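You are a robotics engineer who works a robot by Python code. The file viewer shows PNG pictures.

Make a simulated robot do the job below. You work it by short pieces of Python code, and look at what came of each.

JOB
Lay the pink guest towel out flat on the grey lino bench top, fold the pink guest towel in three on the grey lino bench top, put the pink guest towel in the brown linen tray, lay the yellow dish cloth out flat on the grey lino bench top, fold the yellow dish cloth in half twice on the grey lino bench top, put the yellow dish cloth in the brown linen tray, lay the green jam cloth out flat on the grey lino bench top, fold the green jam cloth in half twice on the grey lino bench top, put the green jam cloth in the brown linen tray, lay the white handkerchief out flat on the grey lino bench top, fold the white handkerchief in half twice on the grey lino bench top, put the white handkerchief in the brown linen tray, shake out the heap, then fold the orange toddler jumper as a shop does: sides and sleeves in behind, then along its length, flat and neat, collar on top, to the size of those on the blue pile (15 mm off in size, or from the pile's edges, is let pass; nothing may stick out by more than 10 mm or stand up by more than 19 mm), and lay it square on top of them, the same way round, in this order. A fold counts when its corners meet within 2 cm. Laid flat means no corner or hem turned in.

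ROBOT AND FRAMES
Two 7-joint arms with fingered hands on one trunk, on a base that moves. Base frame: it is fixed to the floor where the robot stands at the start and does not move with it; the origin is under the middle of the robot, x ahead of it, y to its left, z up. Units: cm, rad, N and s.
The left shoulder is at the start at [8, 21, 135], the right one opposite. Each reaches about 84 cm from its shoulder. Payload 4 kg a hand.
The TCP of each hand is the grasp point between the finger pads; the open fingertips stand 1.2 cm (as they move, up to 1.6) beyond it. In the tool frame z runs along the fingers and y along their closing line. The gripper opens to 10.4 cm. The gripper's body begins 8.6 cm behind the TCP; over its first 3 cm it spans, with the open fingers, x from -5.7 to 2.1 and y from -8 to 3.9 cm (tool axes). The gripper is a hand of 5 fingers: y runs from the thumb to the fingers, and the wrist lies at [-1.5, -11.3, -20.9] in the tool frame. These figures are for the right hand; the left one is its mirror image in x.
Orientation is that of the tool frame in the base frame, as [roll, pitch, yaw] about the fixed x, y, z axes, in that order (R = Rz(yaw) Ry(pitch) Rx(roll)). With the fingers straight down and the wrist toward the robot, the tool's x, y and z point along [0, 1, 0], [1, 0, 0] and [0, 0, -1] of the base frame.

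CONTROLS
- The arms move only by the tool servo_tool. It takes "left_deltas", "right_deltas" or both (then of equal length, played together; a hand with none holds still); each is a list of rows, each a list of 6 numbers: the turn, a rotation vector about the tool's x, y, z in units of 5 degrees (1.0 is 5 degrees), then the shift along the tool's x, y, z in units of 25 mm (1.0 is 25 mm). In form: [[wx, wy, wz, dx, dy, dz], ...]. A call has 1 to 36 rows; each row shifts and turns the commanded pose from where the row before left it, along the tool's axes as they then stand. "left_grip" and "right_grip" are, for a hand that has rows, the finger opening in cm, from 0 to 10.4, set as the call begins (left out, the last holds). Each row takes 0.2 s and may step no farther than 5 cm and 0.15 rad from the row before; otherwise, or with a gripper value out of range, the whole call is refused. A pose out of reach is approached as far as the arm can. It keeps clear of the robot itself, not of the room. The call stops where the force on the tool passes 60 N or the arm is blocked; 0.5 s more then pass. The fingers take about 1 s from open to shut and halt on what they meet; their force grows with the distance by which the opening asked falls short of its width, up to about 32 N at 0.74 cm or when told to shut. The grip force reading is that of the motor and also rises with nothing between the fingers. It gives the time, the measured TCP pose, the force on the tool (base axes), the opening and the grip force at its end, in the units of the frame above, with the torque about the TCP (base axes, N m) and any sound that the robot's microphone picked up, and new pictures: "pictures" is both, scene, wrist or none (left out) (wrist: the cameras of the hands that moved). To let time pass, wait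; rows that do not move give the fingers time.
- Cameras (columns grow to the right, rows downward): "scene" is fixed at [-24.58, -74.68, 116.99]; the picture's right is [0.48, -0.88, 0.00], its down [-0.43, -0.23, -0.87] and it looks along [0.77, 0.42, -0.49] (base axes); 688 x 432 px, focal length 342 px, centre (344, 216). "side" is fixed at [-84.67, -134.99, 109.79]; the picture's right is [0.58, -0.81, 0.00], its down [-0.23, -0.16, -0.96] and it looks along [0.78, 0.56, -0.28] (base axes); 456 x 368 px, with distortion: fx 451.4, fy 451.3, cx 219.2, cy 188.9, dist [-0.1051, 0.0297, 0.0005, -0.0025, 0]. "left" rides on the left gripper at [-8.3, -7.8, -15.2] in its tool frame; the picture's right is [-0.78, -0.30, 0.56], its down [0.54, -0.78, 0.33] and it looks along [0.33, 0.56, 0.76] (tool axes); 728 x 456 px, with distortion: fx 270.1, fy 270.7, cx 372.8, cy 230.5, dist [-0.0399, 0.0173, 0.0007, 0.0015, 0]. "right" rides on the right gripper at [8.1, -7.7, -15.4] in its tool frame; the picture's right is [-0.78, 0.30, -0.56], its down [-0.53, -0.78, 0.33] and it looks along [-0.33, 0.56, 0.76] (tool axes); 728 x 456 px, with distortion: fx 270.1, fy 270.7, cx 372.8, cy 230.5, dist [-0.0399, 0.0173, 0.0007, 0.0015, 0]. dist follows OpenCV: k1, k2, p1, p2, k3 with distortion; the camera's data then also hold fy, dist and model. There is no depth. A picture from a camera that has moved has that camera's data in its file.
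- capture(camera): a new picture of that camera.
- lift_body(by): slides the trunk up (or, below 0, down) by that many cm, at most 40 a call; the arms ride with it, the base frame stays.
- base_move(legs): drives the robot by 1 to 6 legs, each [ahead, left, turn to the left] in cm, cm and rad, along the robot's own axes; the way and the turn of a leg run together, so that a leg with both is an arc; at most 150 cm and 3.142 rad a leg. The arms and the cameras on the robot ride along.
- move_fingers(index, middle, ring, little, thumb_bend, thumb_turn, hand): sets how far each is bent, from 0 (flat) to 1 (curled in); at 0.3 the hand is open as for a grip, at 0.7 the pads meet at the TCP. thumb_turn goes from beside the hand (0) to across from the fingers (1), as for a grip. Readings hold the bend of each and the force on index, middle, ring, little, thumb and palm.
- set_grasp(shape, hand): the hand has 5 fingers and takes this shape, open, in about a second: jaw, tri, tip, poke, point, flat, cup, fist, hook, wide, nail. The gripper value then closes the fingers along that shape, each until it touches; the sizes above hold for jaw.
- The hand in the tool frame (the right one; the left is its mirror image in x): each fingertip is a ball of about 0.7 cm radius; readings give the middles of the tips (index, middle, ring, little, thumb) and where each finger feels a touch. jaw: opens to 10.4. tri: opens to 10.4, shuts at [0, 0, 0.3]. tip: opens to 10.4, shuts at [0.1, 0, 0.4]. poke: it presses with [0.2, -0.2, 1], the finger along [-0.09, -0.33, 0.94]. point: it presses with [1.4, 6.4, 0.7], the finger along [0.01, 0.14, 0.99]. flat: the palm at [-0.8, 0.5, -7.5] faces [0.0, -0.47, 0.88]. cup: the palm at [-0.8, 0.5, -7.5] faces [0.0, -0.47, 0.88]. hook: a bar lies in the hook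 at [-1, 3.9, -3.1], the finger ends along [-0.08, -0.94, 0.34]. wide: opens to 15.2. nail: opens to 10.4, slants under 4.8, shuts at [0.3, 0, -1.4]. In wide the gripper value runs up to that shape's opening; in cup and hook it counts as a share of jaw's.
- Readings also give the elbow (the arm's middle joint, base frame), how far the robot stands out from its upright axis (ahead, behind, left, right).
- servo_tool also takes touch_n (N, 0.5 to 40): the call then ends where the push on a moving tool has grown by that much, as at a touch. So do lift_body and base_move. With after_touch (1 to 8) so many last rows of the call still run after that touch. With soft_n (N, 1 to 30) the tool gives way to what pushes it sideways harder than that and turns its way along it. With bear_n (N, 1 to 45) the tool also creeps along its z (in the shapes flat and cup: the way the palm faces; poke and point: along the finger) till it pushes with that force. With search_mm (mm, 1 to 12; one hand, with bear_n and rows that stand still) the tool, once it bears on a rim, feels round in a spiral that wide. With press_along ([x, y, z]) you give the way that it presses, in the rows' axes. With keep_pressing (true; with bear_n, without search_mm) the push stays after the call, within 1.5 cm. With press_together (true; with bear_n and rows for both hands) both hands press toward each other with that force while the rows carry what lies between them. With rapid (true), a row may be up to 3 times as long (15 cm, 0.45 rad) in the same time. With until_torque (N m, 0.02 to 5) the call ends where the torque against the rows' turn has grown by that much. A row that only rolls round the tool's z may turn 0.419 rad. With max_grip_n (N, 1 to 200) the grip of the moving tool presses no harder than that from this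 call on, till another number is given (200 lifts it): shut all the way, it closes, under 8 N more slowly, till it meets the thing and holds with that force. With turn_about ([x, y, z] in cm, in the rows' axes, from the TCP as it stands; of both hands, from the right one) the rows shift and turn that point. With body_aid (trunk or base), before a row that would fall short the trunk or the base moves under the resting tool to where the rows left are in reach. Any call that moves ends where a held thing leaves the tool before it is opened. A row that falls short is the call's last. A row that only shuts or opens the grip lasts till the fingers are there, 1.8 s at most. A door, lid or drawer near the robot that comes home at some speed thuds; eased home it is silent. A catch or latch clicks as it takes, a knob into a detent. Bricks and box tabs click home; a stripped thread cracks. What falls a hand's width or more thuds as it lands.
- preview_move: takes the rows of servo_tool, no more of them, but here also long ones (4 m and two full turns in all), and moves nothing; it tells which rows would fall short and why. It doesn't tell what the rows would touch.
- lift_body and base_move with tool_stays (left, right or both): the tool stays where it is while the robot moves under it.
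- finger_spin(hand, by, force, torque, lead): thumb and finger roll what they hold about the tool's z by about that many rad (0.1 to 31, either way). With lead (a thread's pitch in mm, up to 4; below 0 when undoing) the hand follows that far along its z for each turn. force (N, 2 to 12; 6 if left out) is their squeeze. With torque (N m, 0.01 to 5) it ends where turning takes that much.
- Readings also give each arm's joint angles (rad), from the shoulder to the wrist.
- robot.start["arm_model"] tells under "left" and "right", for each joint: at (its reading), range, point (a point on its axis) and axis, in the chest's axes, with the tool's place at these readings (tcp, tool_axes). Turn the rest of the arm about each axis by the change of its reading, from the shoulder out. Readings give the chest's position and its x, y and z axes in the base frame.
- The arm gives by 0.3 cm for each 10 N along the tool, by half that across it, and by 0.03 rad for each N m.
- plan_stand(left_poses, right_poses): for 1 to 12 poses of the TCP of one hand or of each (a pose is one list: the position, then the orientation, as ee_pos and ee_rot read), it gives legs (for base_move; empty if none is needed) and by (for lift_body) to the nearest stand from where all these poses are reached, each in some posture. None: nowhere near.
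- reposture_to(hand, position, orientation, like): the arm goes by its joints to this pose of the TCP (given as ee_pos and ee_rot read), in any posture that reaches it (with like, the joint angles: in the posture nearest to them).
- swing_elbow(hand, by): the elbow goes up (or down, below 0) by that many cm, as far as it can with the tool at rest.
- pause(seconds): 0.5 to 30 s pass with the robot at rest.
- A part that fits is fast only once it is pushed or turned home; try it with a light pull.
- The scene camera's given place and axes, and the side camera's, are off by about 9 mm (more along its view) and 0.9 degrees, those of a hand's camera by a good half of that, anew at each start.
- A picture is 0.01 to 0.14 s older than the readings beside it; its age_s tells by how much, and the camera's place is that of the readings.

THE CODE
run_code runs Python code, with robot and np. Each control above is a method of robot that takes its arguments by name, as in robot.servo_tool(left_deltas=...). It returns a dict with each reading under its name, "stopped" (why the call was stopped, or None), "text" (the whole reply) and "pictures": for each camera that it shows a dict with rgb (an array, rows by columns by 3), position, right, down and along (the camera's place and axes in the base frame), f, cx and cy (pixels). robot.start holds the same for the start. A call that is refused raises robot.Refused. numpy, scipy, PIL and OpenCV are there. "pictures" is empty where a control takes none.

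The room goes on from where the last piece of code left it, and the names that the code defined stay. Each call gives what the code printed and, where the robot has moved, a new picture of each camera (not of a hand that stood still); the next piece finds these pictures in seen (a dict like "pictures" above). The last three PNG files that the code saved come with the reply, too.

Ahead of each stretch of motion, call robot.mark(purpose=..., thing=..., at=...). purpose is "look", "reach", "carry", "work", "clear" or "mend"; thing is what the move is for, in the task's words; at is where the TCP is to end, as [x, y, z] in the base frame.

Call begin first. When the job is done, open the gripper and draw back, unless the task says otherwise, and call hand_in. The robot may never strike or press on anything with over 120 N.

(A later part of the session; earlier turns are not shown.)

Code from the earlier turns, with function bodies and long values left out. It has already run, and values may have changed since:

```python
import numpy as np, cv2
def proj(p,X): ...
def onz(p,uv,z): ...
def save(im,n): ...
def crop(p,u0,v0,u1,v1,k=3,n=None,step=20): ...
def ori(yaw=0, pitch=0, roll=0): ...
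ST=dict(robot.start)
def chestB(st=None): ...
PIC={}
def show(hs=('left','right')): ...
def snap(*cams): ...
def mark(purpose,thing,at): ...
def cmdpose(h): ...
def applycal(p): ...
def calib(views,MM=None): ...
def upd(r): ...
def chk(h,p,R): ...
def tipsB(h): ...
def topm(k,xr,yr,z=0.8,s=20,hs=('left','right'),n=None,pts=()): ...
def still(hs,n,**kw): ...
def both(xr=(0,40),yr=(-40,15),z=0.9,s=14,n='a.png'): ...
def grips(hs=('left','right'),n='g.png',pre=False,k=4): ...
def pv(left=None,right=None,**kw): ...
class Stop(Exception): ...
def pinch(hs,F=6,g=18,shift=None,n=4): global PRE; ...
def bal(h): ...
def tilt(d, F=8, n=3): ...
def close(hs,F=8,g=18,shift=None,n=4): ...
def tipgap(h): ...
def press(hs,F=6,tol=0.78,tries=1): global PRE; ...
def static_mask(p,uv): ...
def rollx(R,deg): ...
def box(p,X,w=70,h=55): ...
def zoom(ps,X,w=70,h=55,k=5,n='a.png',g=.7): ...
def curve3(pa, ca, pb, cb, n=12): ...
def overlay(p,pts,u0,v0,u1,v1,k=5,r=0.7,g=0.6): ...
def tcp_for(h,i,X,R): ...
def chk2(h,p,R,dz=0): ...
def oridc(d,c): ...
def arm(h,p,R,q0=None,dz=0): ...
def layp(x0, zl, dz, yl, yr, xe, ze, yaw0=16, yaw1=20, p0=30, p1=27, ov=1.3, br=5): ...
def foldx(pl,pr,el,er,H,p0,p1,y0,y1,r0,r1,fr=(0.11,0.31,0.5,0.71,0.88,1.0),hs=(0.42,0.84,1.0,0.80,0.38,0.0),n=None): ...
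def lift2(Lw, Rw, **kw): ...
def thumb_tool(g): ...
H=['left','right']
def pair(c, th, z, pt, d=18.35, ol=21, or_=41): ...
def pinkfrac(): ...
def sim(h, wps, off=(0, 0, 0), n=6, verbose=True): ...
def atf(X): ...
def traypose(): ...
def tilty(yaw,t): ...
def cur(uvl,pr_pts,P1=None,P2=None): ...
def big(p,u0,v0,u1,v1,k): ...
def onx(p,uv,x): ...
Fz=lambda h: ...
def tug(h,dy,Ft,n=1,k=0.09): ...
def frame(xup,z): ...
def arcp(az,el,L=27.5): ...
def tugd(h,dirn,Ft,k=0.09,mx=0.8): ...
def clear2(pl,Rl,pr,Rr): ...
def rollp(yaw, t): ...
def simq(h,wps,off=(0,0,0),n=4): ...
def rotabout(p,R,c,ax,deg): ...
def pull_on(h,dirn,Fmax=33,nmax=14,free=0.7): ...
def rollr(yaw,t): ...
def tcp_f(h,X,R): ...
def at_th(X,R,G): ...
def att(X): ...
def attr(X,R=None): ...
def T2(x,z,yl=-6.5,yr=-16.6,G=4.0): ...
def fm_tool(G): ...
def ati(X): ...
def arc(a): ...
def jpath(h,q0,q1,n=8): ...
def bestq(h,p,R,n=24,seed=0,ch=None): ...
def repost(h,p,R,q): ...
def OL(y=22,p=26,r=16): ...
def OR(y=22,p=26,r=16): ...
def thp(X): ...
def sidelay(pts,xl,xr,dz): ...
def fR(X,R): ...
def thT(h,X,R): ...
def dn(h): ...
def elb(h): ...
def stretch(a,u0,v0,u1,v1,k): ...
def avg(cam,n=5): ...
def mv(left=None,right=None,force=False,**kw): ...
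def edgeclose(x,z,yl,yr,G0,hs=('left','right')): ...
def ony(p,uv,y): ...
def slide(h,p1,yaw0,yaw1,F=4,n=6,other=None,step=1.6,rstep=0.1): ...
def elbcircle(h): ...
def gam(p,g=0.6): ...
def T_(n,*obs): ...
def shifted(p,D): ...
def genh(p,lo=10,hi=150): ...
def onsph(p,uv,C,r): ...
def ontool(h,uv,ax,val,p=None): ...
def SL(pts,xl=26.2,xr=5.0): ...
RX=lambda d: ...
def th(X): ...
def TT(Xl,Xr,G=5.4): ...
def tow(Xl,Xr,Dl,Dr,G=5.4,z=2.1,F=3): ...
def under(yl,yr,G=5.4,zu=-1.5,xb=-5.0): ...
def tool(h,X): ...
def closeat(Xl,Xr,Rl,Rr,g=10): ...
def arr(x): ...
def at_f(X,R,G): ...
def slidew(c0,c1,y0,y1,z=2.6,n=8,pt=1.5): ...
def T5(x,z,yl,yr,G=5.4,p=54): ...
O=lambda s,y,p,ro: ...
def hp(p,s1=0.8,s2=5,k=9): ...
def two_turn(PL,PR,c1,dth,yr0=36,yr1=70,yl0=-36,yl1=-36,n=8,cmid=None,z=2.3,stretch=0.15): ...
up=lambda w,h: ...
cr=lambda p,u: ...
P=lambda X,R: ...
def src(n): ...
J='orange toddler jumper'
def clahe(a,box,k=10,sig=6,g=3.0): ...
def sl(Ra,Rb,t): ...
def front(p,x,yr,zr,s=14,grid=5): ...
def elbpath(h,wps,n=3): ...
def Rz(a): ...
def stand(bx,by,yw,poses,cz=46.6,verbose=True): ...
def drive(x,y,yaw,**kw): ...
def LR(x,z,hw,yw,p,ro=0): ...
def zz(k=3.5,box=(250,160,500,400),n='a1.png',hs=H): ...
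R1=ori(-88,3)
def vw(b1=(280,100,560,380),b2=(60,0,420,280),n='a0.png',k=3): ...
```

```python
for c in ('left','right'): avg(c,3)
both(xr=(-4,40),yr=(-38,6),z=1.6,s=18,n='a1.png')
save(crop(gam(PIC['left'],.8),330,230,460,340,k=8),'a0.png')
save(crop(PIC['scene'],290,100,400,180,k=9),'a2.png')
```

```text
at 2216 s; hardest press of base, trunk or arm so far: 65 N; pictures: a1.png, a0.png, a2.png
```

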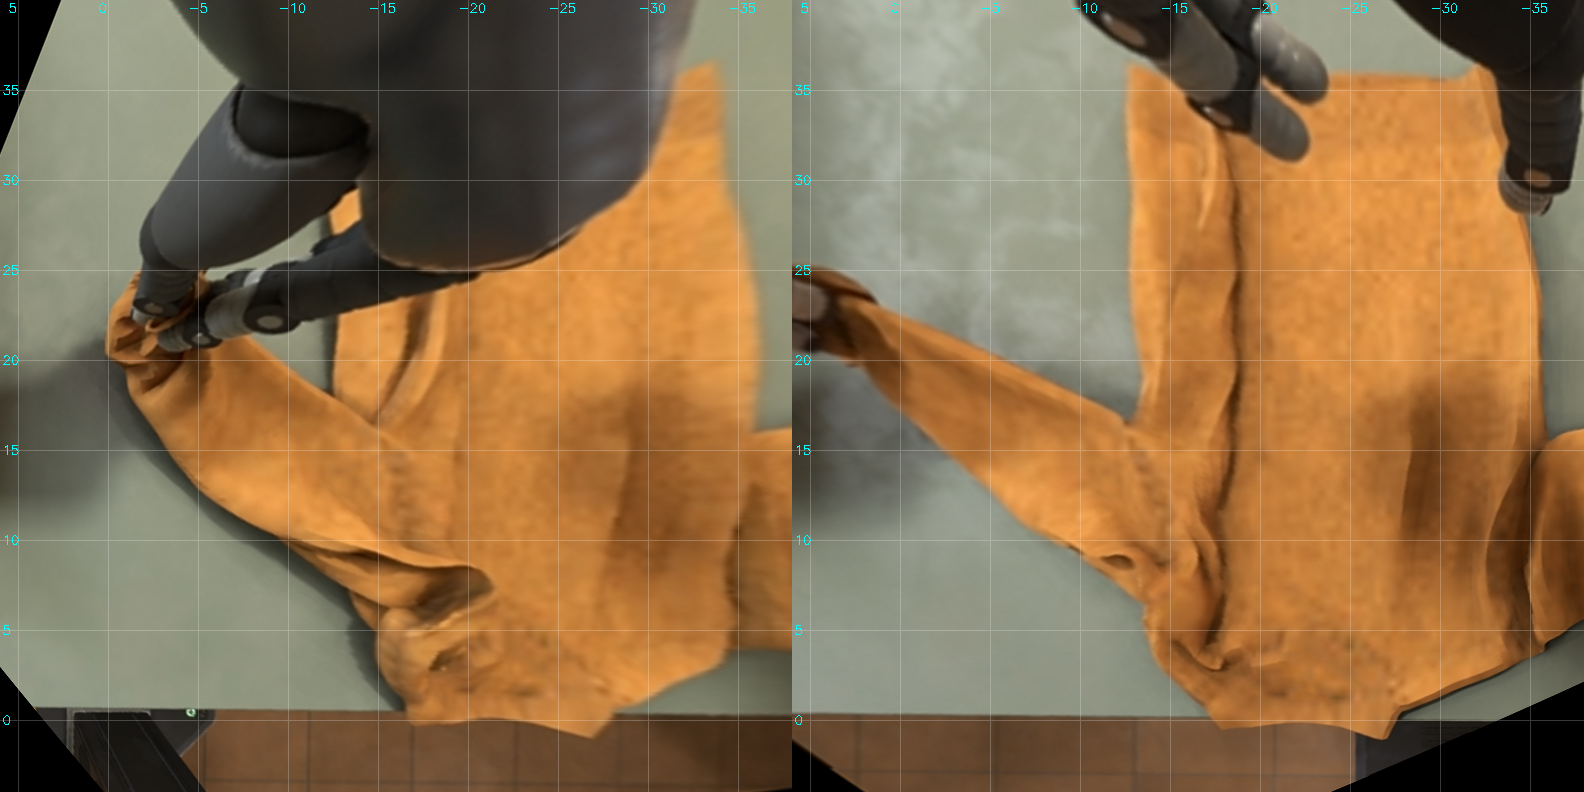

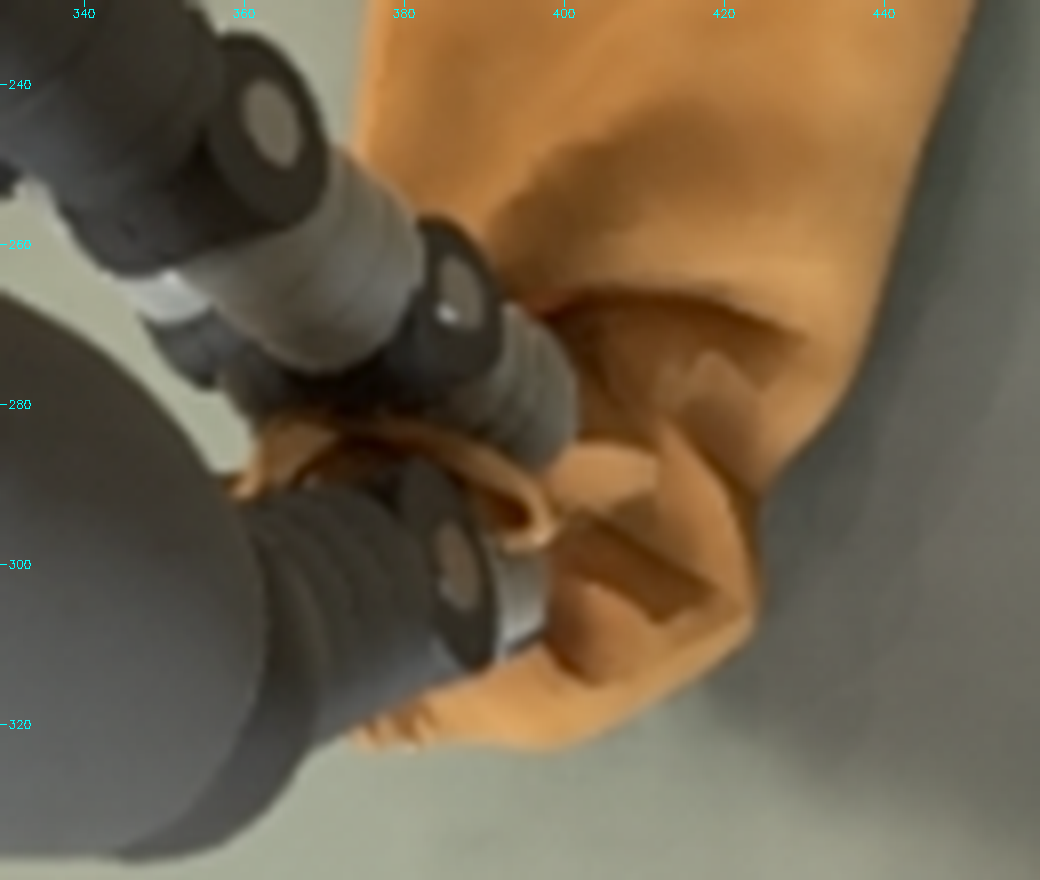

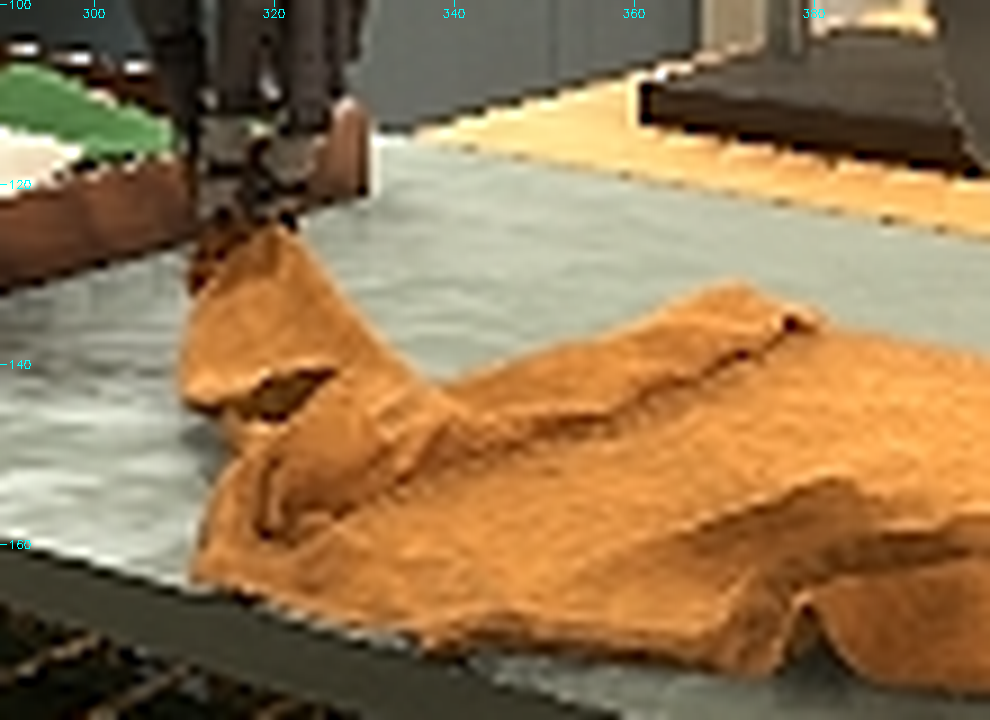

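```python
Lw=[([25.5,-6.5,9],ori(-108,2)),([28.6,-14,10],ori(-115,2)),([29.8,-20.5,9],ori(-118,2))]
print(pv(left=Lw)); print(elbpath('left',Lw).round(0))
mark('work',J,[29.8,-20.5,9])
mv(left=Lw,right=[([19.5,-36.5,17.5],ori(70,3))],step=2.0,hold=2)
show(); 
for c in ('left','right'): avg(c,3)
both(xr=(-4,40),yr=(-38,6),z=1.6,s=18,n='a1.png')
vw((260,60,560,380),(80,0,460,320))
```

```text
PREVIEW: left hand would fall short: row 4, 5, 6 (row 4: joint 4 at its end (1 is at the shoulder); short by 0.5 cm and 0.0 rad; no clear posture reaches the last pose from here; it does with the base 10.0 cm ahead and 0.0 to the left; it does with the tool turned by [0.087, -0.524, 0.017] rad about the base axes; with body_aid the robot looks for a place from which the rows are in reach)
False
[[ 28.  30. -20.]
 [ 30.  29. -18.]
 [ 33.  28. -16.]
 [ 34.  26. -14.]
 [ 36.  23. -11.]
 [ 36.  21. -10.]
 [ 36.  20. -10.]
 [ 36.  19. -10.]
 [ 36.  18. -10.]]
PREVIEW: left hand would fall short: row 8, 9, 10, 11, 12 (row 8: joint 4 at its end (1 is at the shoulder); short by 1.0 cm and 0.017 rad; no clear posture reaches the last pose from here; it does with the base 10.0 cm ahead and 0.0 to the left; it does with the tool turned by [0.087, -0.524, 0.017] rad about the base axes; with body_aid the robot looks for a place from which the rows are in reach)
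Traceback (most recent call last):
  File "code729", line 4, in <module>
    mv(left=Lw,right=[([19.5,-36.5,17.5],ori(70,3))],step=2.0,hold=2)
    ~~^^^^^^^^^^^^^^^^^^^^^^^^^^^^^^^^^^^^^^^^^^^^^^^^^^^^^^^^^^^^^^^
  File "code452", line 6, in mv
    if not pv(left,right,**kw): raise Stop('out of reach')
                                ^^^^^^^^^^^^^^^^^^^^^^^^^^
Stop: out of reach
at 2216 s; hardest press of base, trunk or arm so far: 65 N; pictures: scene, side
```

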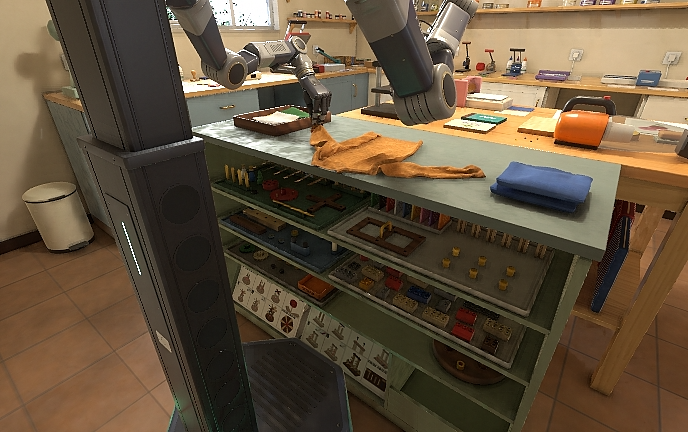

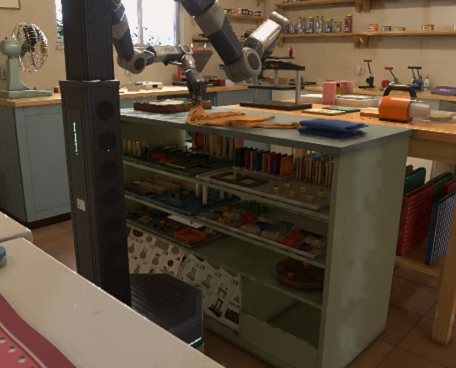

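```python
for yw,ro in ((-112,15),(-108,15),(-105,18),(-100,15),(-112,25)):
    Lw=[([25.5,-6.5,9],ori(-104,2,ro*.5)),([28.6,-14,10],ori((yw-104)/2,2,ro*.9)),([29.8,-20.5,9],ori(yw,2,ro)),([29.8,-22,4.5],ori(yw,2,ro))]
    print(yw,ro,pv(left=Lw),Lw[-1][1][:,2].round(2))
```

```text
-112 15 True [ 0.23 -0.13 -0.97]
-108 15 True [ 0.24 -0.11 -0.97]
-105 18 True [ 0.29 -0.11 -0.95]
-100 15 True [ 0.25 -0.08 -0.97]
-112 25 True [ 0.38 -0.19 -0.91]
at 2216 s; hardest press of base, trunk or arm so far: 65 N; pictures: scene, side
```

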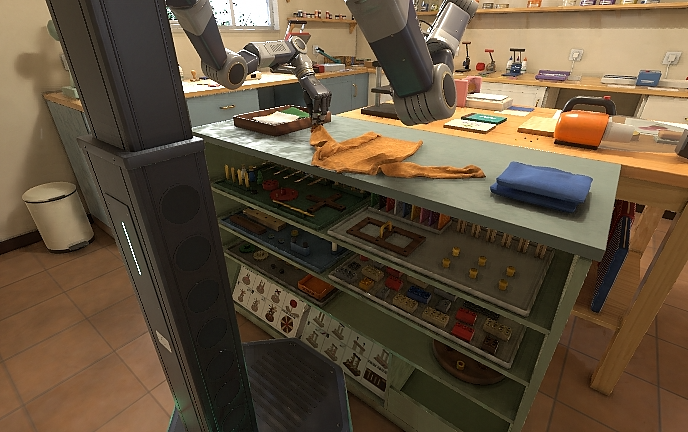

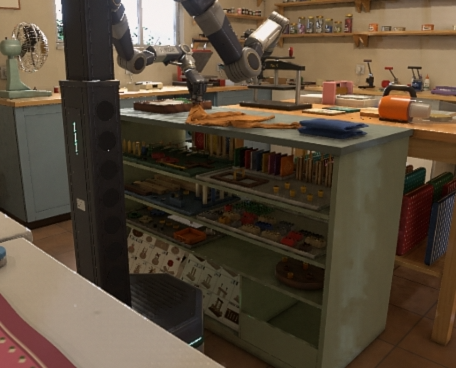

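```python
yw,ro=-112,15
Lw=[([25.5,-6.5,9],ori(-104,2,ro*.5)),([28.6,-14,10],ori((yw-104)/2,2,ro*.9)),([29.8,-20.5,9],ori(yw,2,ro))]
mark('work',J,[29.8,-20.5,9])
mv(left=Lw,right=[([19.5,-36.5,17.5],ori(70,3))],step=2.0,hold=2)
show(); 
for c in ('left','right'): avg(c,3)
both(xr=(-4,40),yr=(-38,6),z=1.6,s=18,n='a1.png')
vw((260,60,560,380),(80,0,460,320))
```

```text
left p [ 29.85 -20.72   8.98] ypr [-112.     1.9   15. ] F [ 0.3  0.3 -0.1] gap 0.01 gf 9.8 ff [0.1, 0.1, 0.1, 0.0, 0.1, 0.0] elb [ 1. -2. 30.]
right p [ 19.58 -36.39  17.37] ypr [70.2  2.9  0. ] F [-0.   0.8 -0.3] gap 5.42 gf 0.0 ff [0.0, 0.1, 0.1, 0.2, 0.0, 0.1] elb [ -8. -52.  22.]
at 2219 s; hardest press of base, trunk or arm so far: 65 N; pictures: scene, right, left, side, a1.png
```

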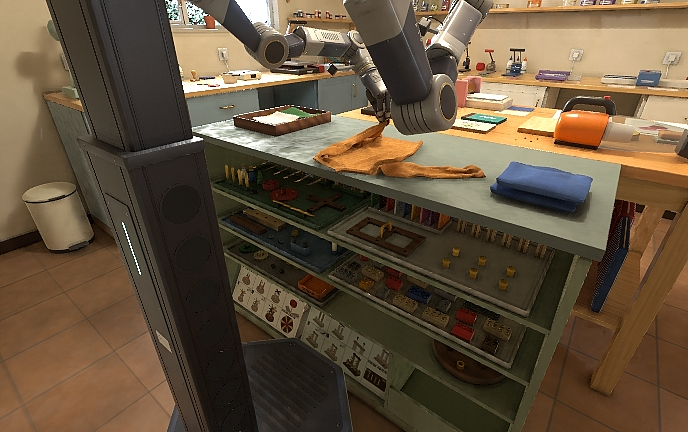

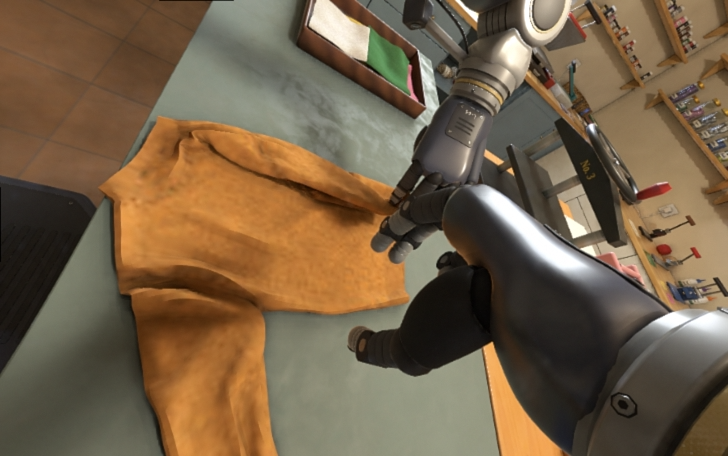

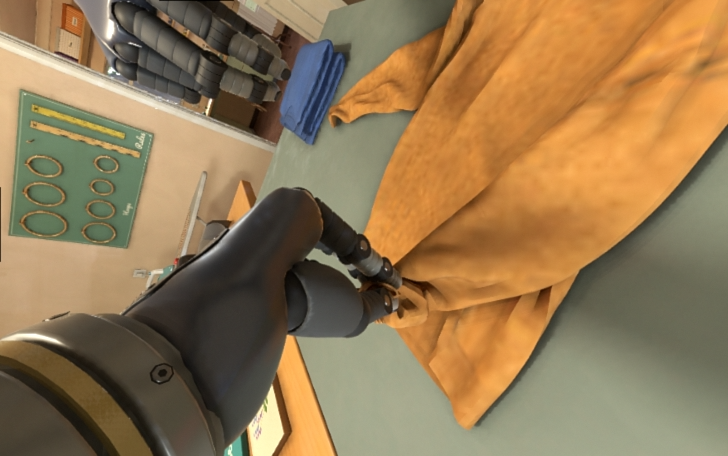

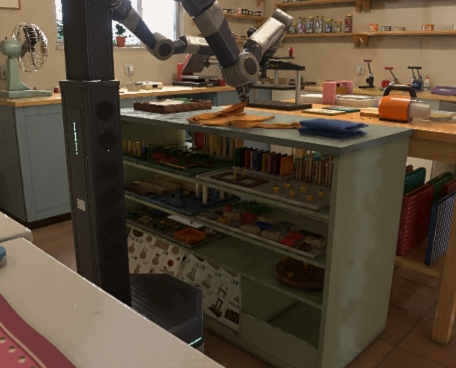

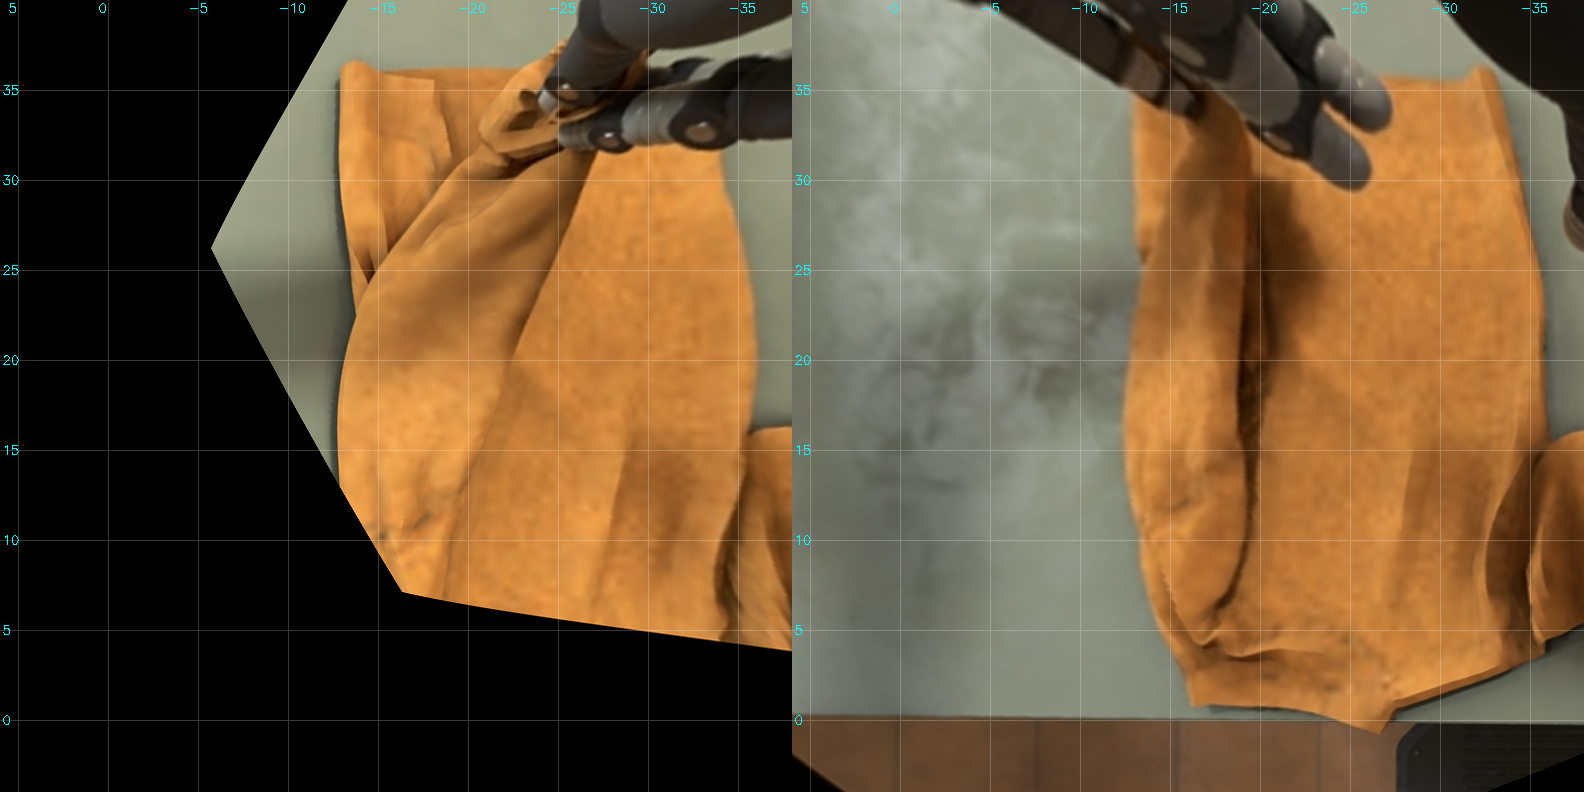

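```python
mark('work',J,[29.8,-22.3,4.0])
mv(left=[([30.1,-21.8,6.5],ori(yw,2,ro)),([29.9,-22.3,4.0],ori(yw,2,ro))],step=1.5,hold=1)
show(['left']); 
for c in ('left','right'): avg(c,3)
both(xr=(-4,40),yr=(-38,6),z=1.6,s=18,n='a1.png')
vw((300,160,560,420),(80,80,460,340),k=3)
```

```text
left p [ 29.81 -22.26   4.03] ypr [-111.9    2.1   15.1] F [-0.6 -1.1 -0.6] gap 0.01 gf 10.0 ff [0.0, 0.0, 0.0, 0.1, 0.1, 0.1] elb [ 1. -4. 31.]
at 2221 s; hardest press of base, trunk or arm so far: 65 N; pictures: scene, left, side, a1.png, a0.png
```

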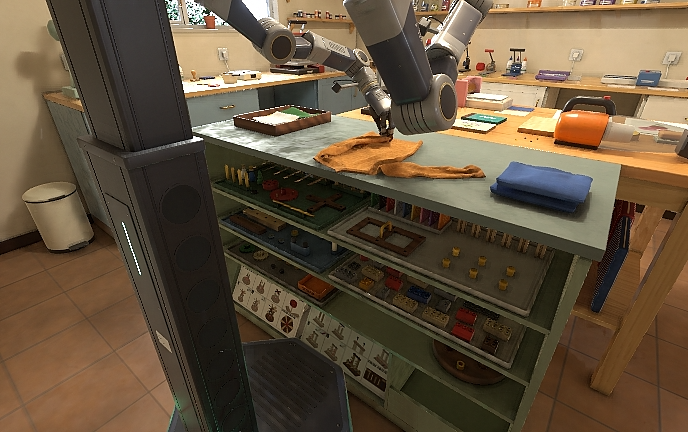

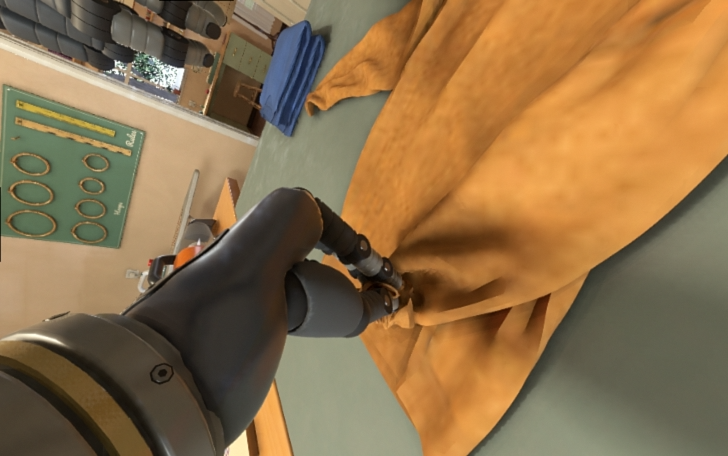

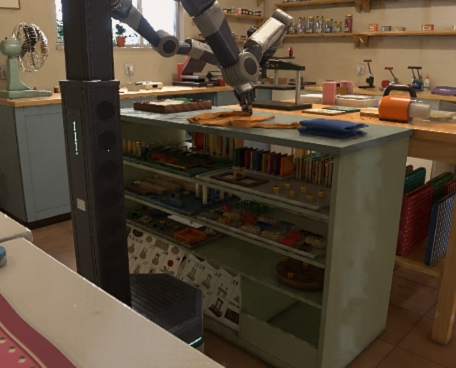

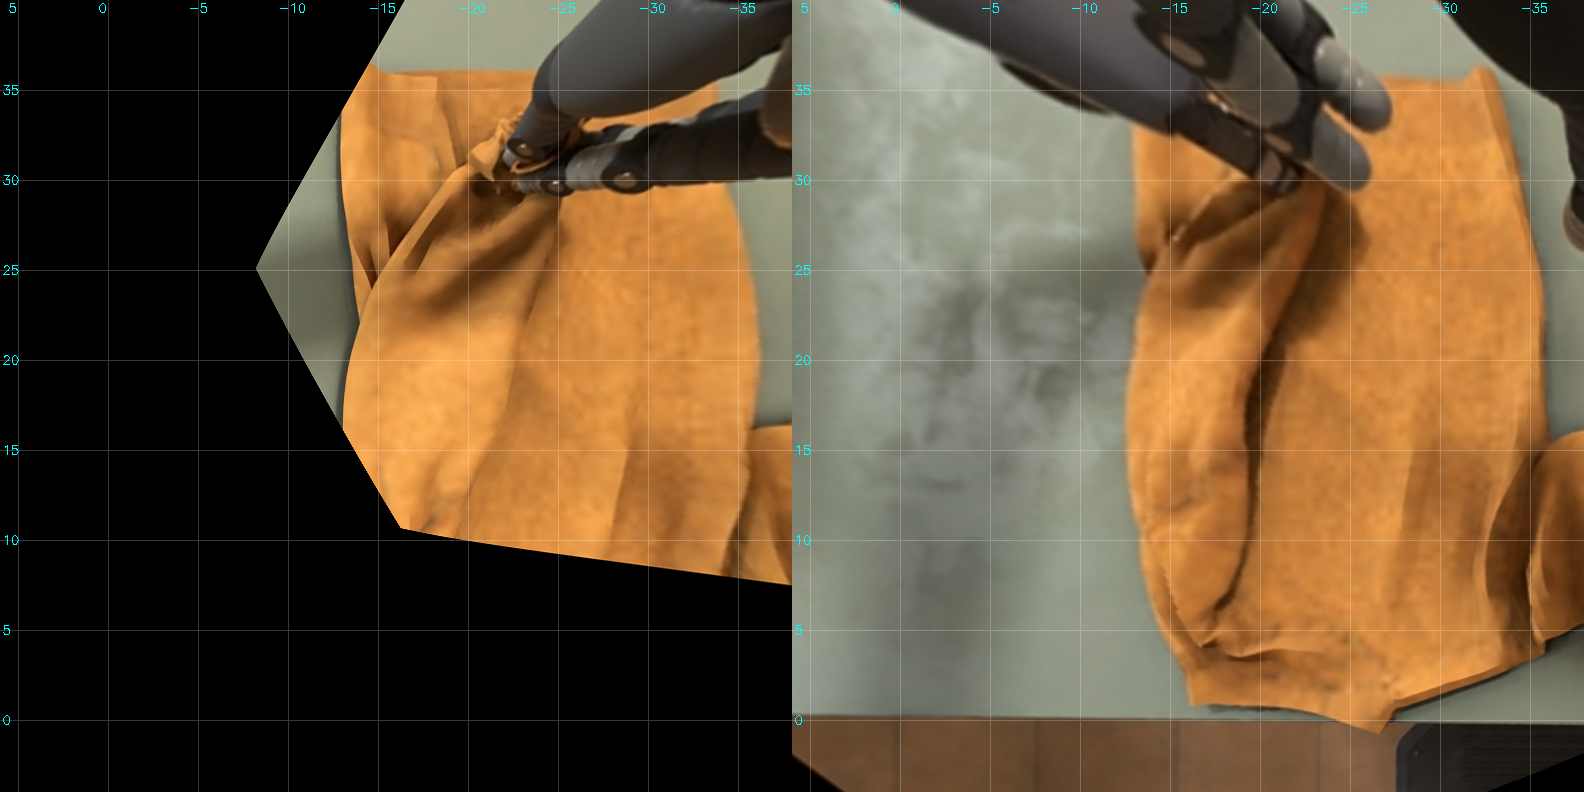

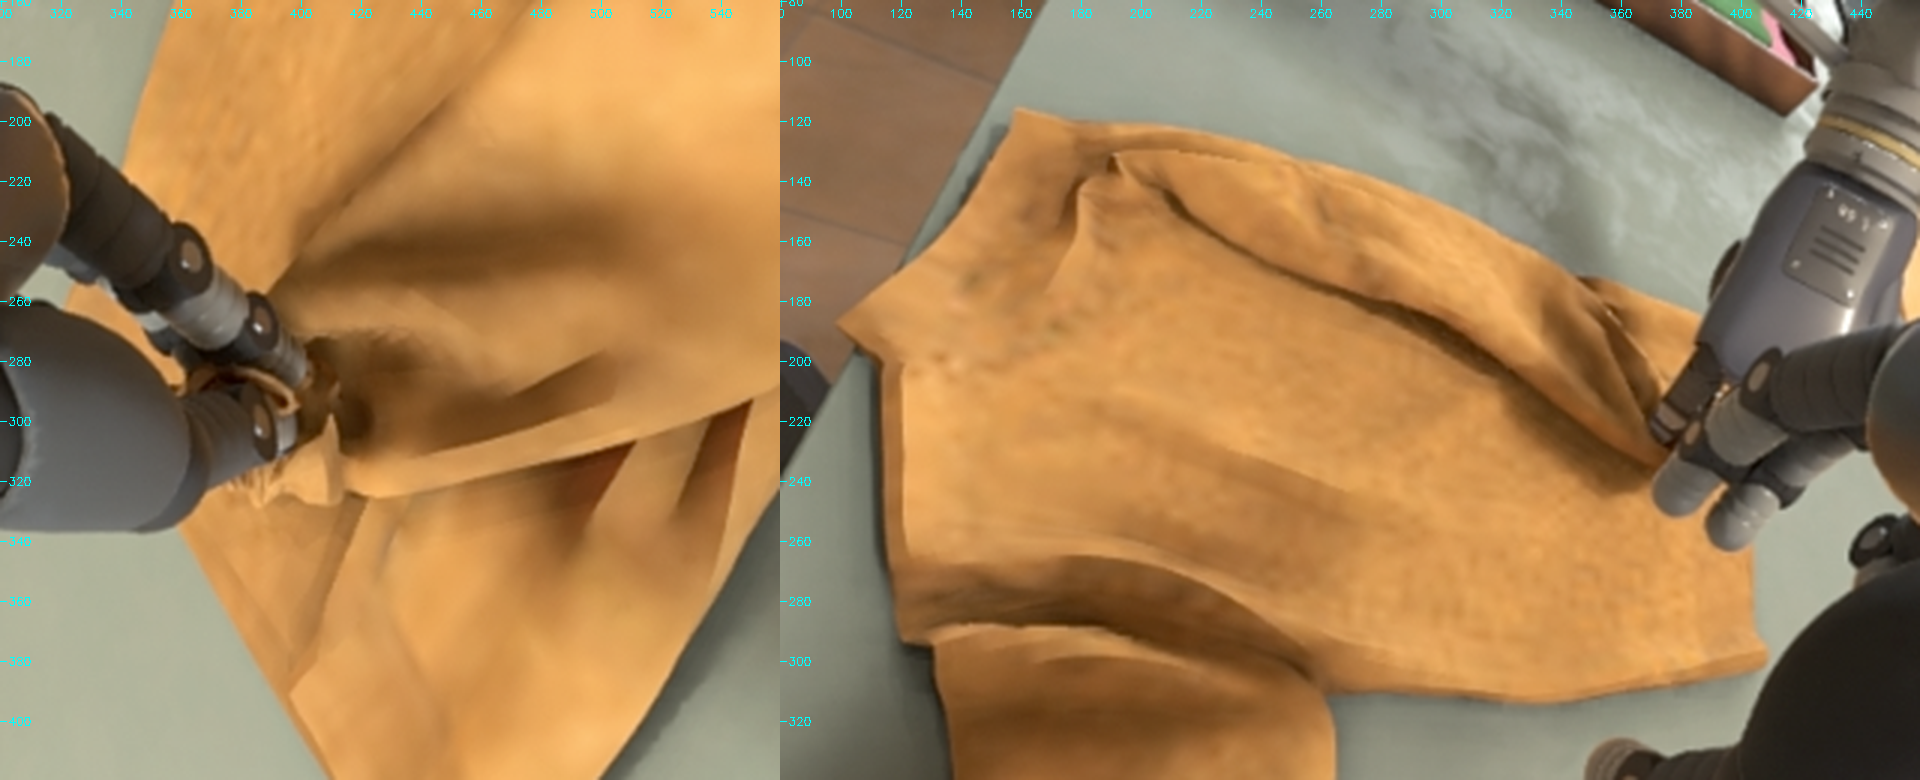

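```python
mark('clear',J,[31,-20,12])
p0,R0_=cmdpose('left')
still(['left'],3,left_grip=3.6)
lift2([(p0+[0,0.2,3],R0_),([31,-20,12],ori(-95,3,12))],None,step=2.5,hold=1)
show(['left']); 
for c in ('left','right'): avg(c,3)
both(xr=(-4,40),yr=(-38,6),z=1.6,s=18,n='a1.png')
vw((340,120,640,420),(80,80,460,380),k=3)
```

```text
left p [ 31.01 -19.96  12.16] ypr [-95.2   3.2  11.7] F [-0.1 -0.   0.7] gap 3.71 gf 0.1 ff [0.1, 0.0, 0.1, 0.0, 0.0, 0.0] elb [ 0. -1. 28.]
at 2224 s; hardest press of base, trunk or arm so far: 65 N; pictures: scene, left, side, a1.png
```

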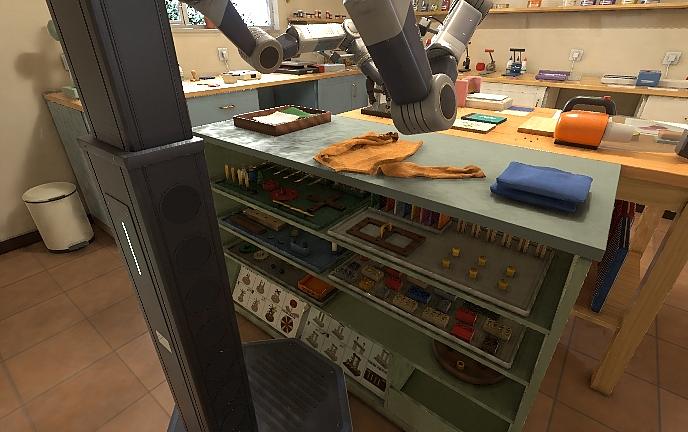

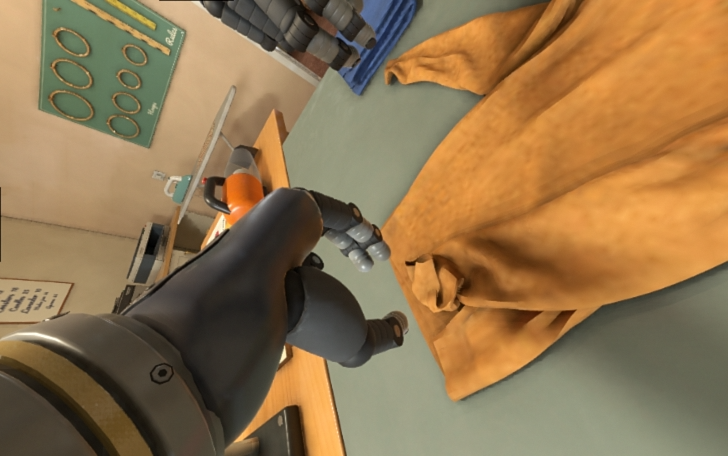

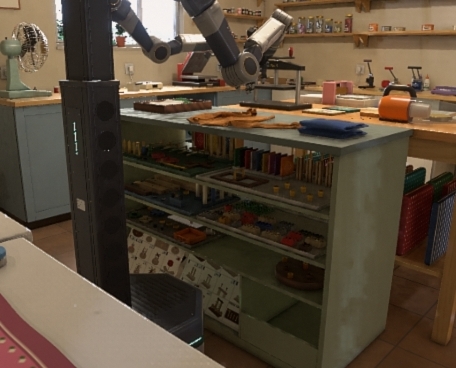

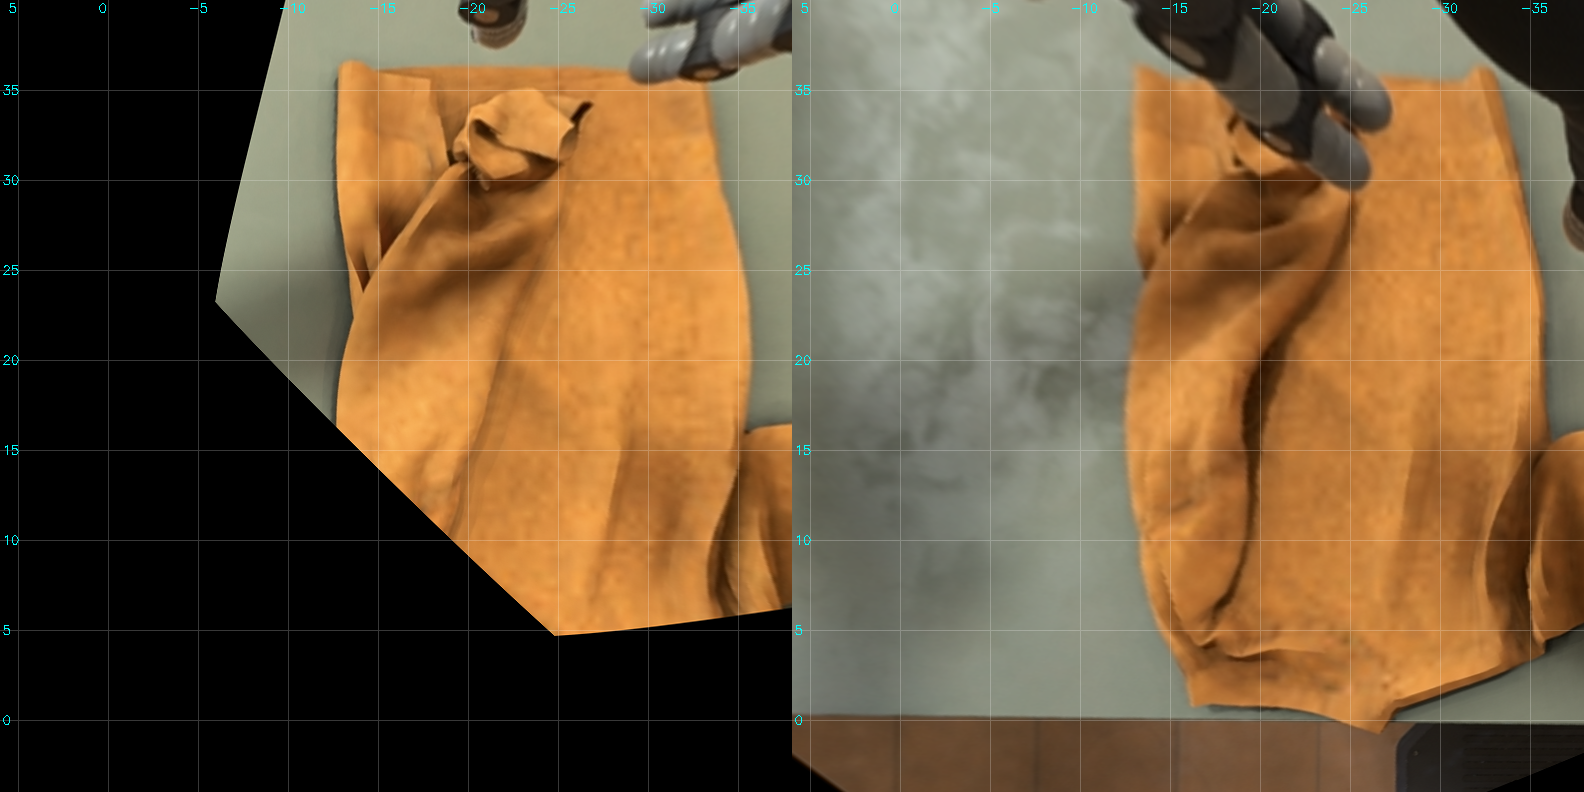

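```python
J_L8,J_R8=PIC['left'],PIC['right']
save(crop(gam(PIC['left'],.8),385,220,505,340,k=8),'a0.png')
avg('scene',4); save(crop(PIC['scene'],305,115,435,185,k=10),'a2.png')
save(crop(gam(PIC['right'],.8),300,150,430,260,k=8),'a1.png')
```

```text
at 2224 s; hardest press of base, trunk or arm so far: 65 N; pictures: a0.png, a2.png, a1.png
```

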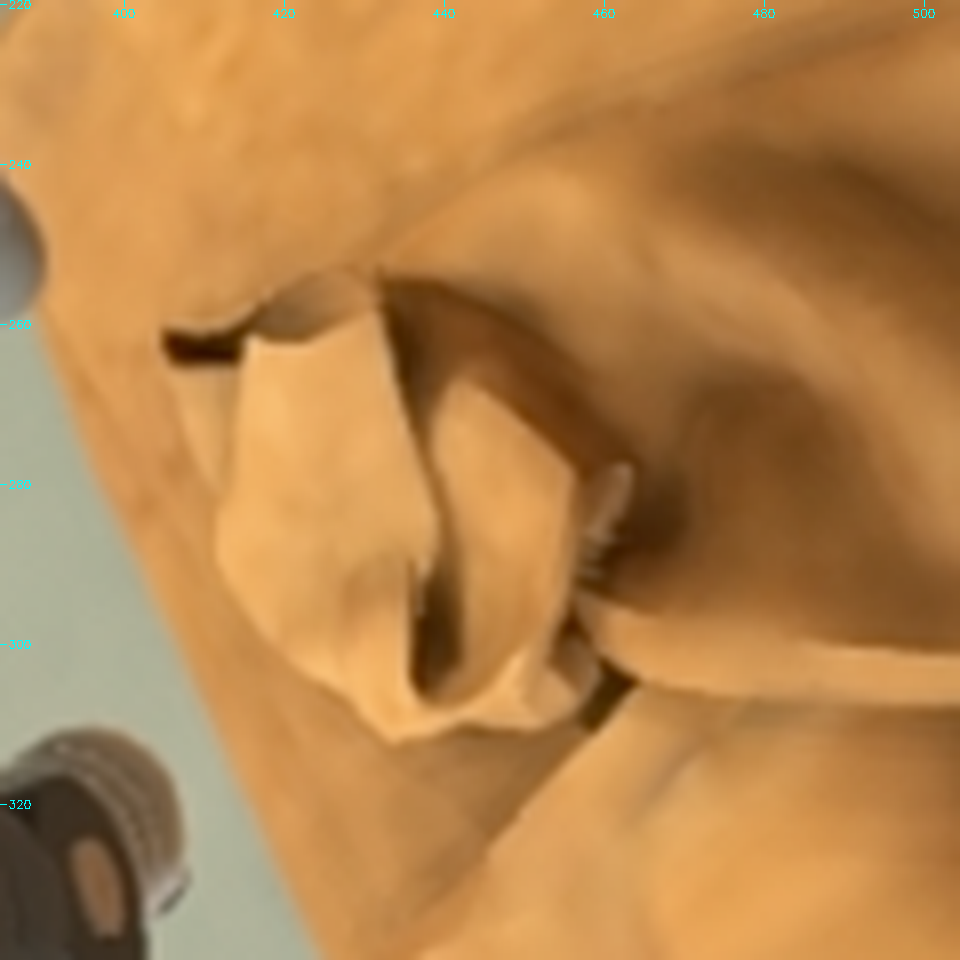

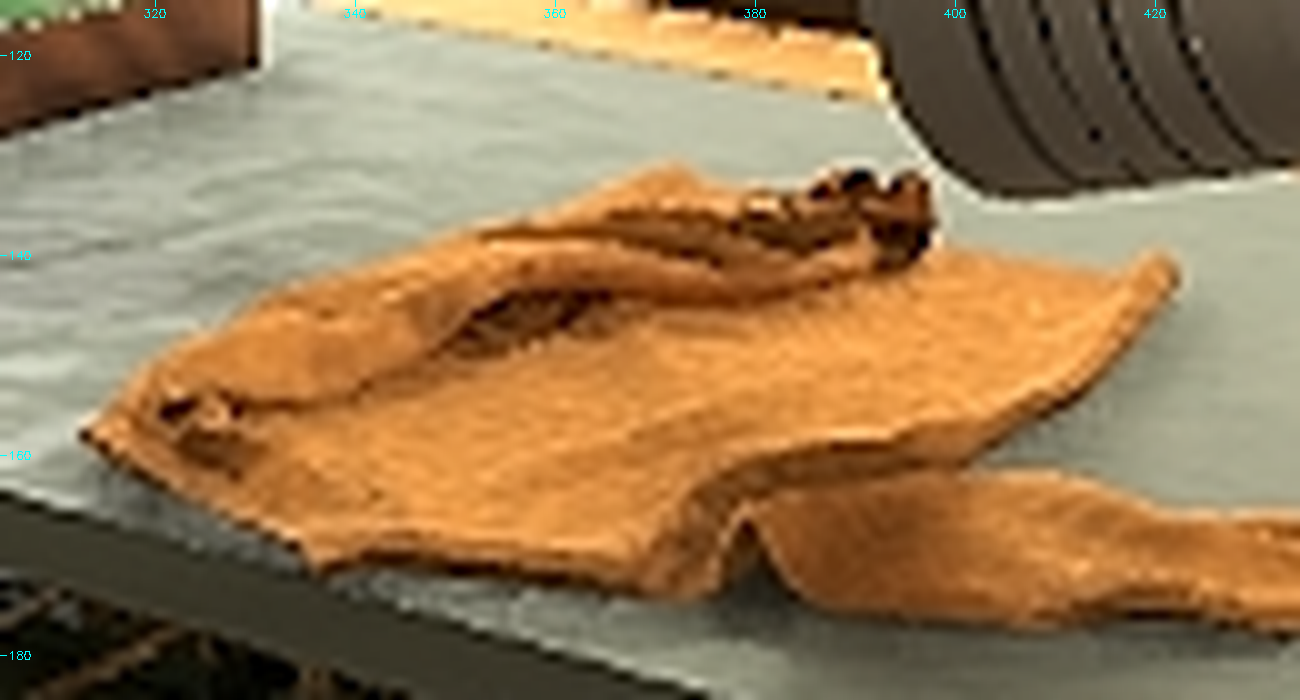

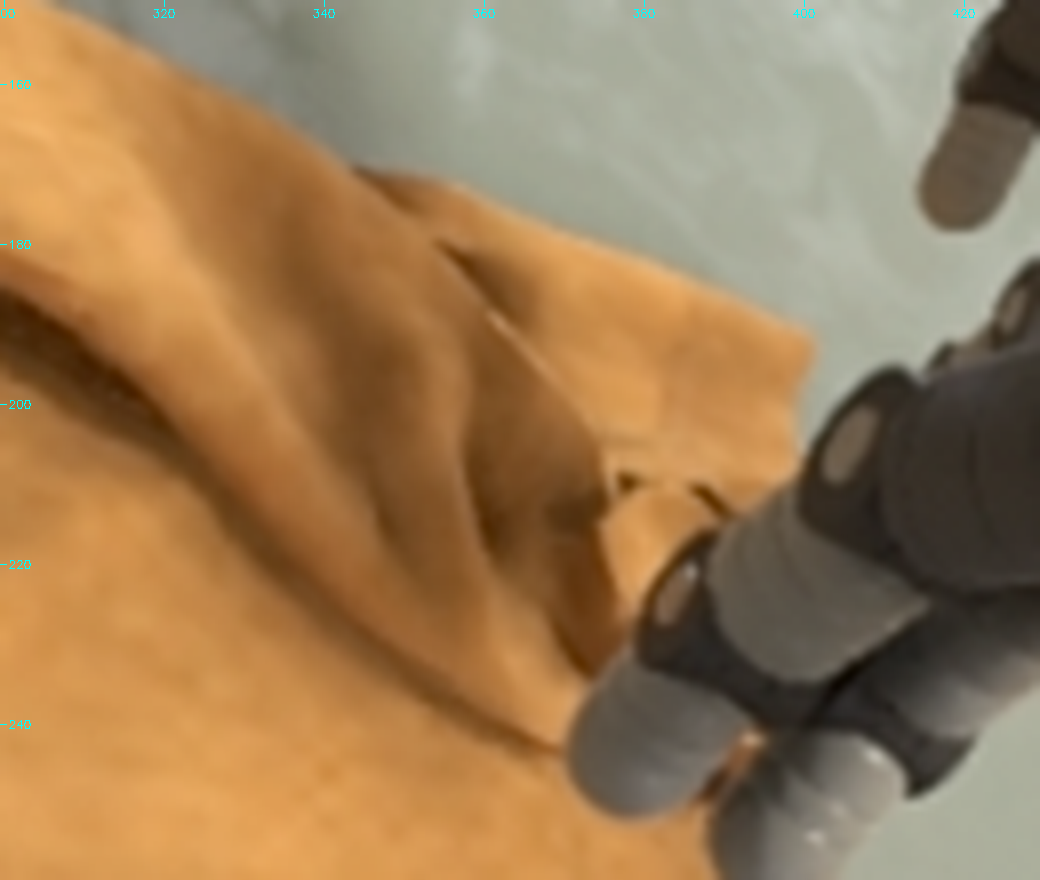

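```python
for z in (3.6,4.3):
    print(z,[onz(J_L8,uv,z).round(1).tolist() for uv in [(405,262),(416,261),(432,254),(443,266),(434,311),(412,288)]])
for X in ([31.5,-24,4.3],[31.5,-24,3.3],[36,-33,1.8]): print(proj(PIC['scene'],np.array(X)).round(1))
for R in (ori(-25,5,5),ori(-40,5,8),ori(-60,0,10)):
    print(pv(left=[([31.5,-23,9],R),([31.5,-24,4.2],R),([33,-28.5,3.5],R)]))
```

```text
3.6 [[33.1, -25.5, 3.6], [32.0, -24.6, 3.6], [30.1, -24.0, 3.6], [29.7, -22.3, 3.6], [32.8, -19.4, 3.6], [33.8, -22.6, 3.6]]
4.3 [[32.8, -25.0, 4.3], [31.6, -24.2, 4.3], [29.8, -23.6, 4.3], [29.5, -21.9, 4.3], [32.4, -19.2, 4.3], [33.4, -22.3, 4.3]]
[393.1 127.9]
[392.8 131. ]
[424.4 137.3]
True
True
True
at 2224 s; hardest press of base, trunk or arm so far: 65 N; pictures: scene, side
```

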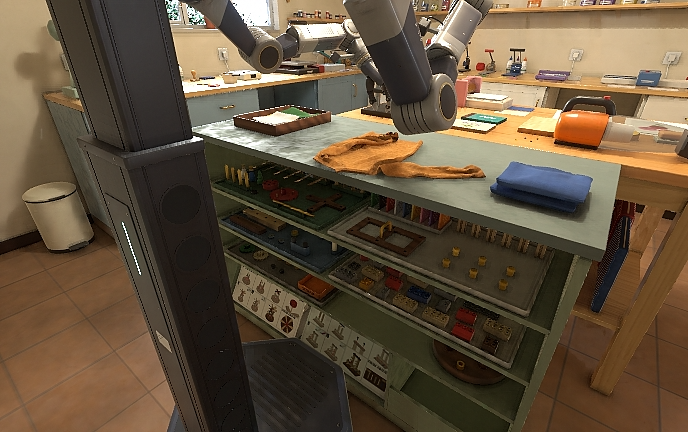

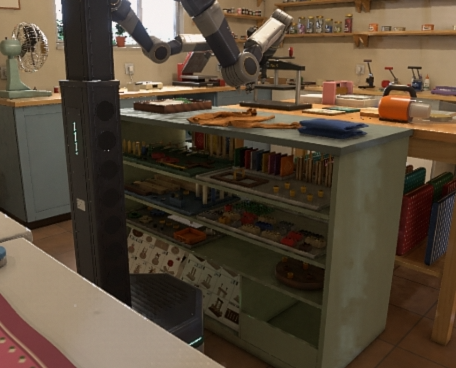

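```python
print(chestB()[0].round(1)); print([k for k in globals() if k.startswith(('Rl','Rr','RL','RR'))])
QN={h:ST[h+'_joints'] if h+'_joints' in ST else None for h in H}
print([k for k in ST.keys()])
```

```text
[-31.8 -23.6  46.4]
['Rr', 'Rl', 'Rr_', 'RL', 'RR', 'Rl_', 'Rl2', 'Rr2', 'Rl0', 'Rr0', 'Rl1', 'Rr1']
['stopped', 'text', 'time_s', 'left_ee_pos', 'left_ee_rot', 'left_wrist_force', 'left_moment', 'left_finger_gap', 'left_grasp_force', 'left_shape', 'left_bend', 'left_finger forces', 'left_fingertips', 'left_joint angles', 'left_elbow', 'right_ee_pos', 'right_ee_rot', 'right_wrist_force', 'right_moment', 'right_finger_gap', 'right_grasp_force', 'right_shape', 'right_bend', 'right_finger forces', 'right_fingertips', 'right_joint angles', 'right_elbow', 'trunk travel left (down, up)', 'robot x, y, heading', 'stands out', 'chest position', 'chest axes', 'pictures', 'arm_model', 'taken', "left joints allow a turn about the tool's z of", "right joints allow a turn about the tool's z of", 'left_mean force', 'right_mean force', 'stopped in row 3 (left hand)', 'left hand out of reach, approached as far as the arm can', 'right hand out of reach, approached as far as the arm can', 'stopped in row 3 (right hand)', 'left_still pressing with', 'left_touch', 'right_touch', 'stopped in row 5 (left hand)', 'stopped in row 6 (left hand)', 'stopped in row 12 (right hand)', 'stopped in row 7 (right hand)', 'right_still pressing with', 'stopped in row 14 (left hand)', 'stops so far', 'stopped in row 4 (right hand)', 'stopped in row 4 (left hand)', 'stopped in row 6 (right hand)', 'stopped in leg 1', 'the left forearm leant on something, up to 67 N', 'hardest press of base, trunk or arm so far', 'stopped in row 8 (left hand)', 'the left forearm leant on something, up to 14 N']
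at 2224 s; hardest press of base, trunk or arm so far: 65 N; pictures: none, as the robot has not moved
```

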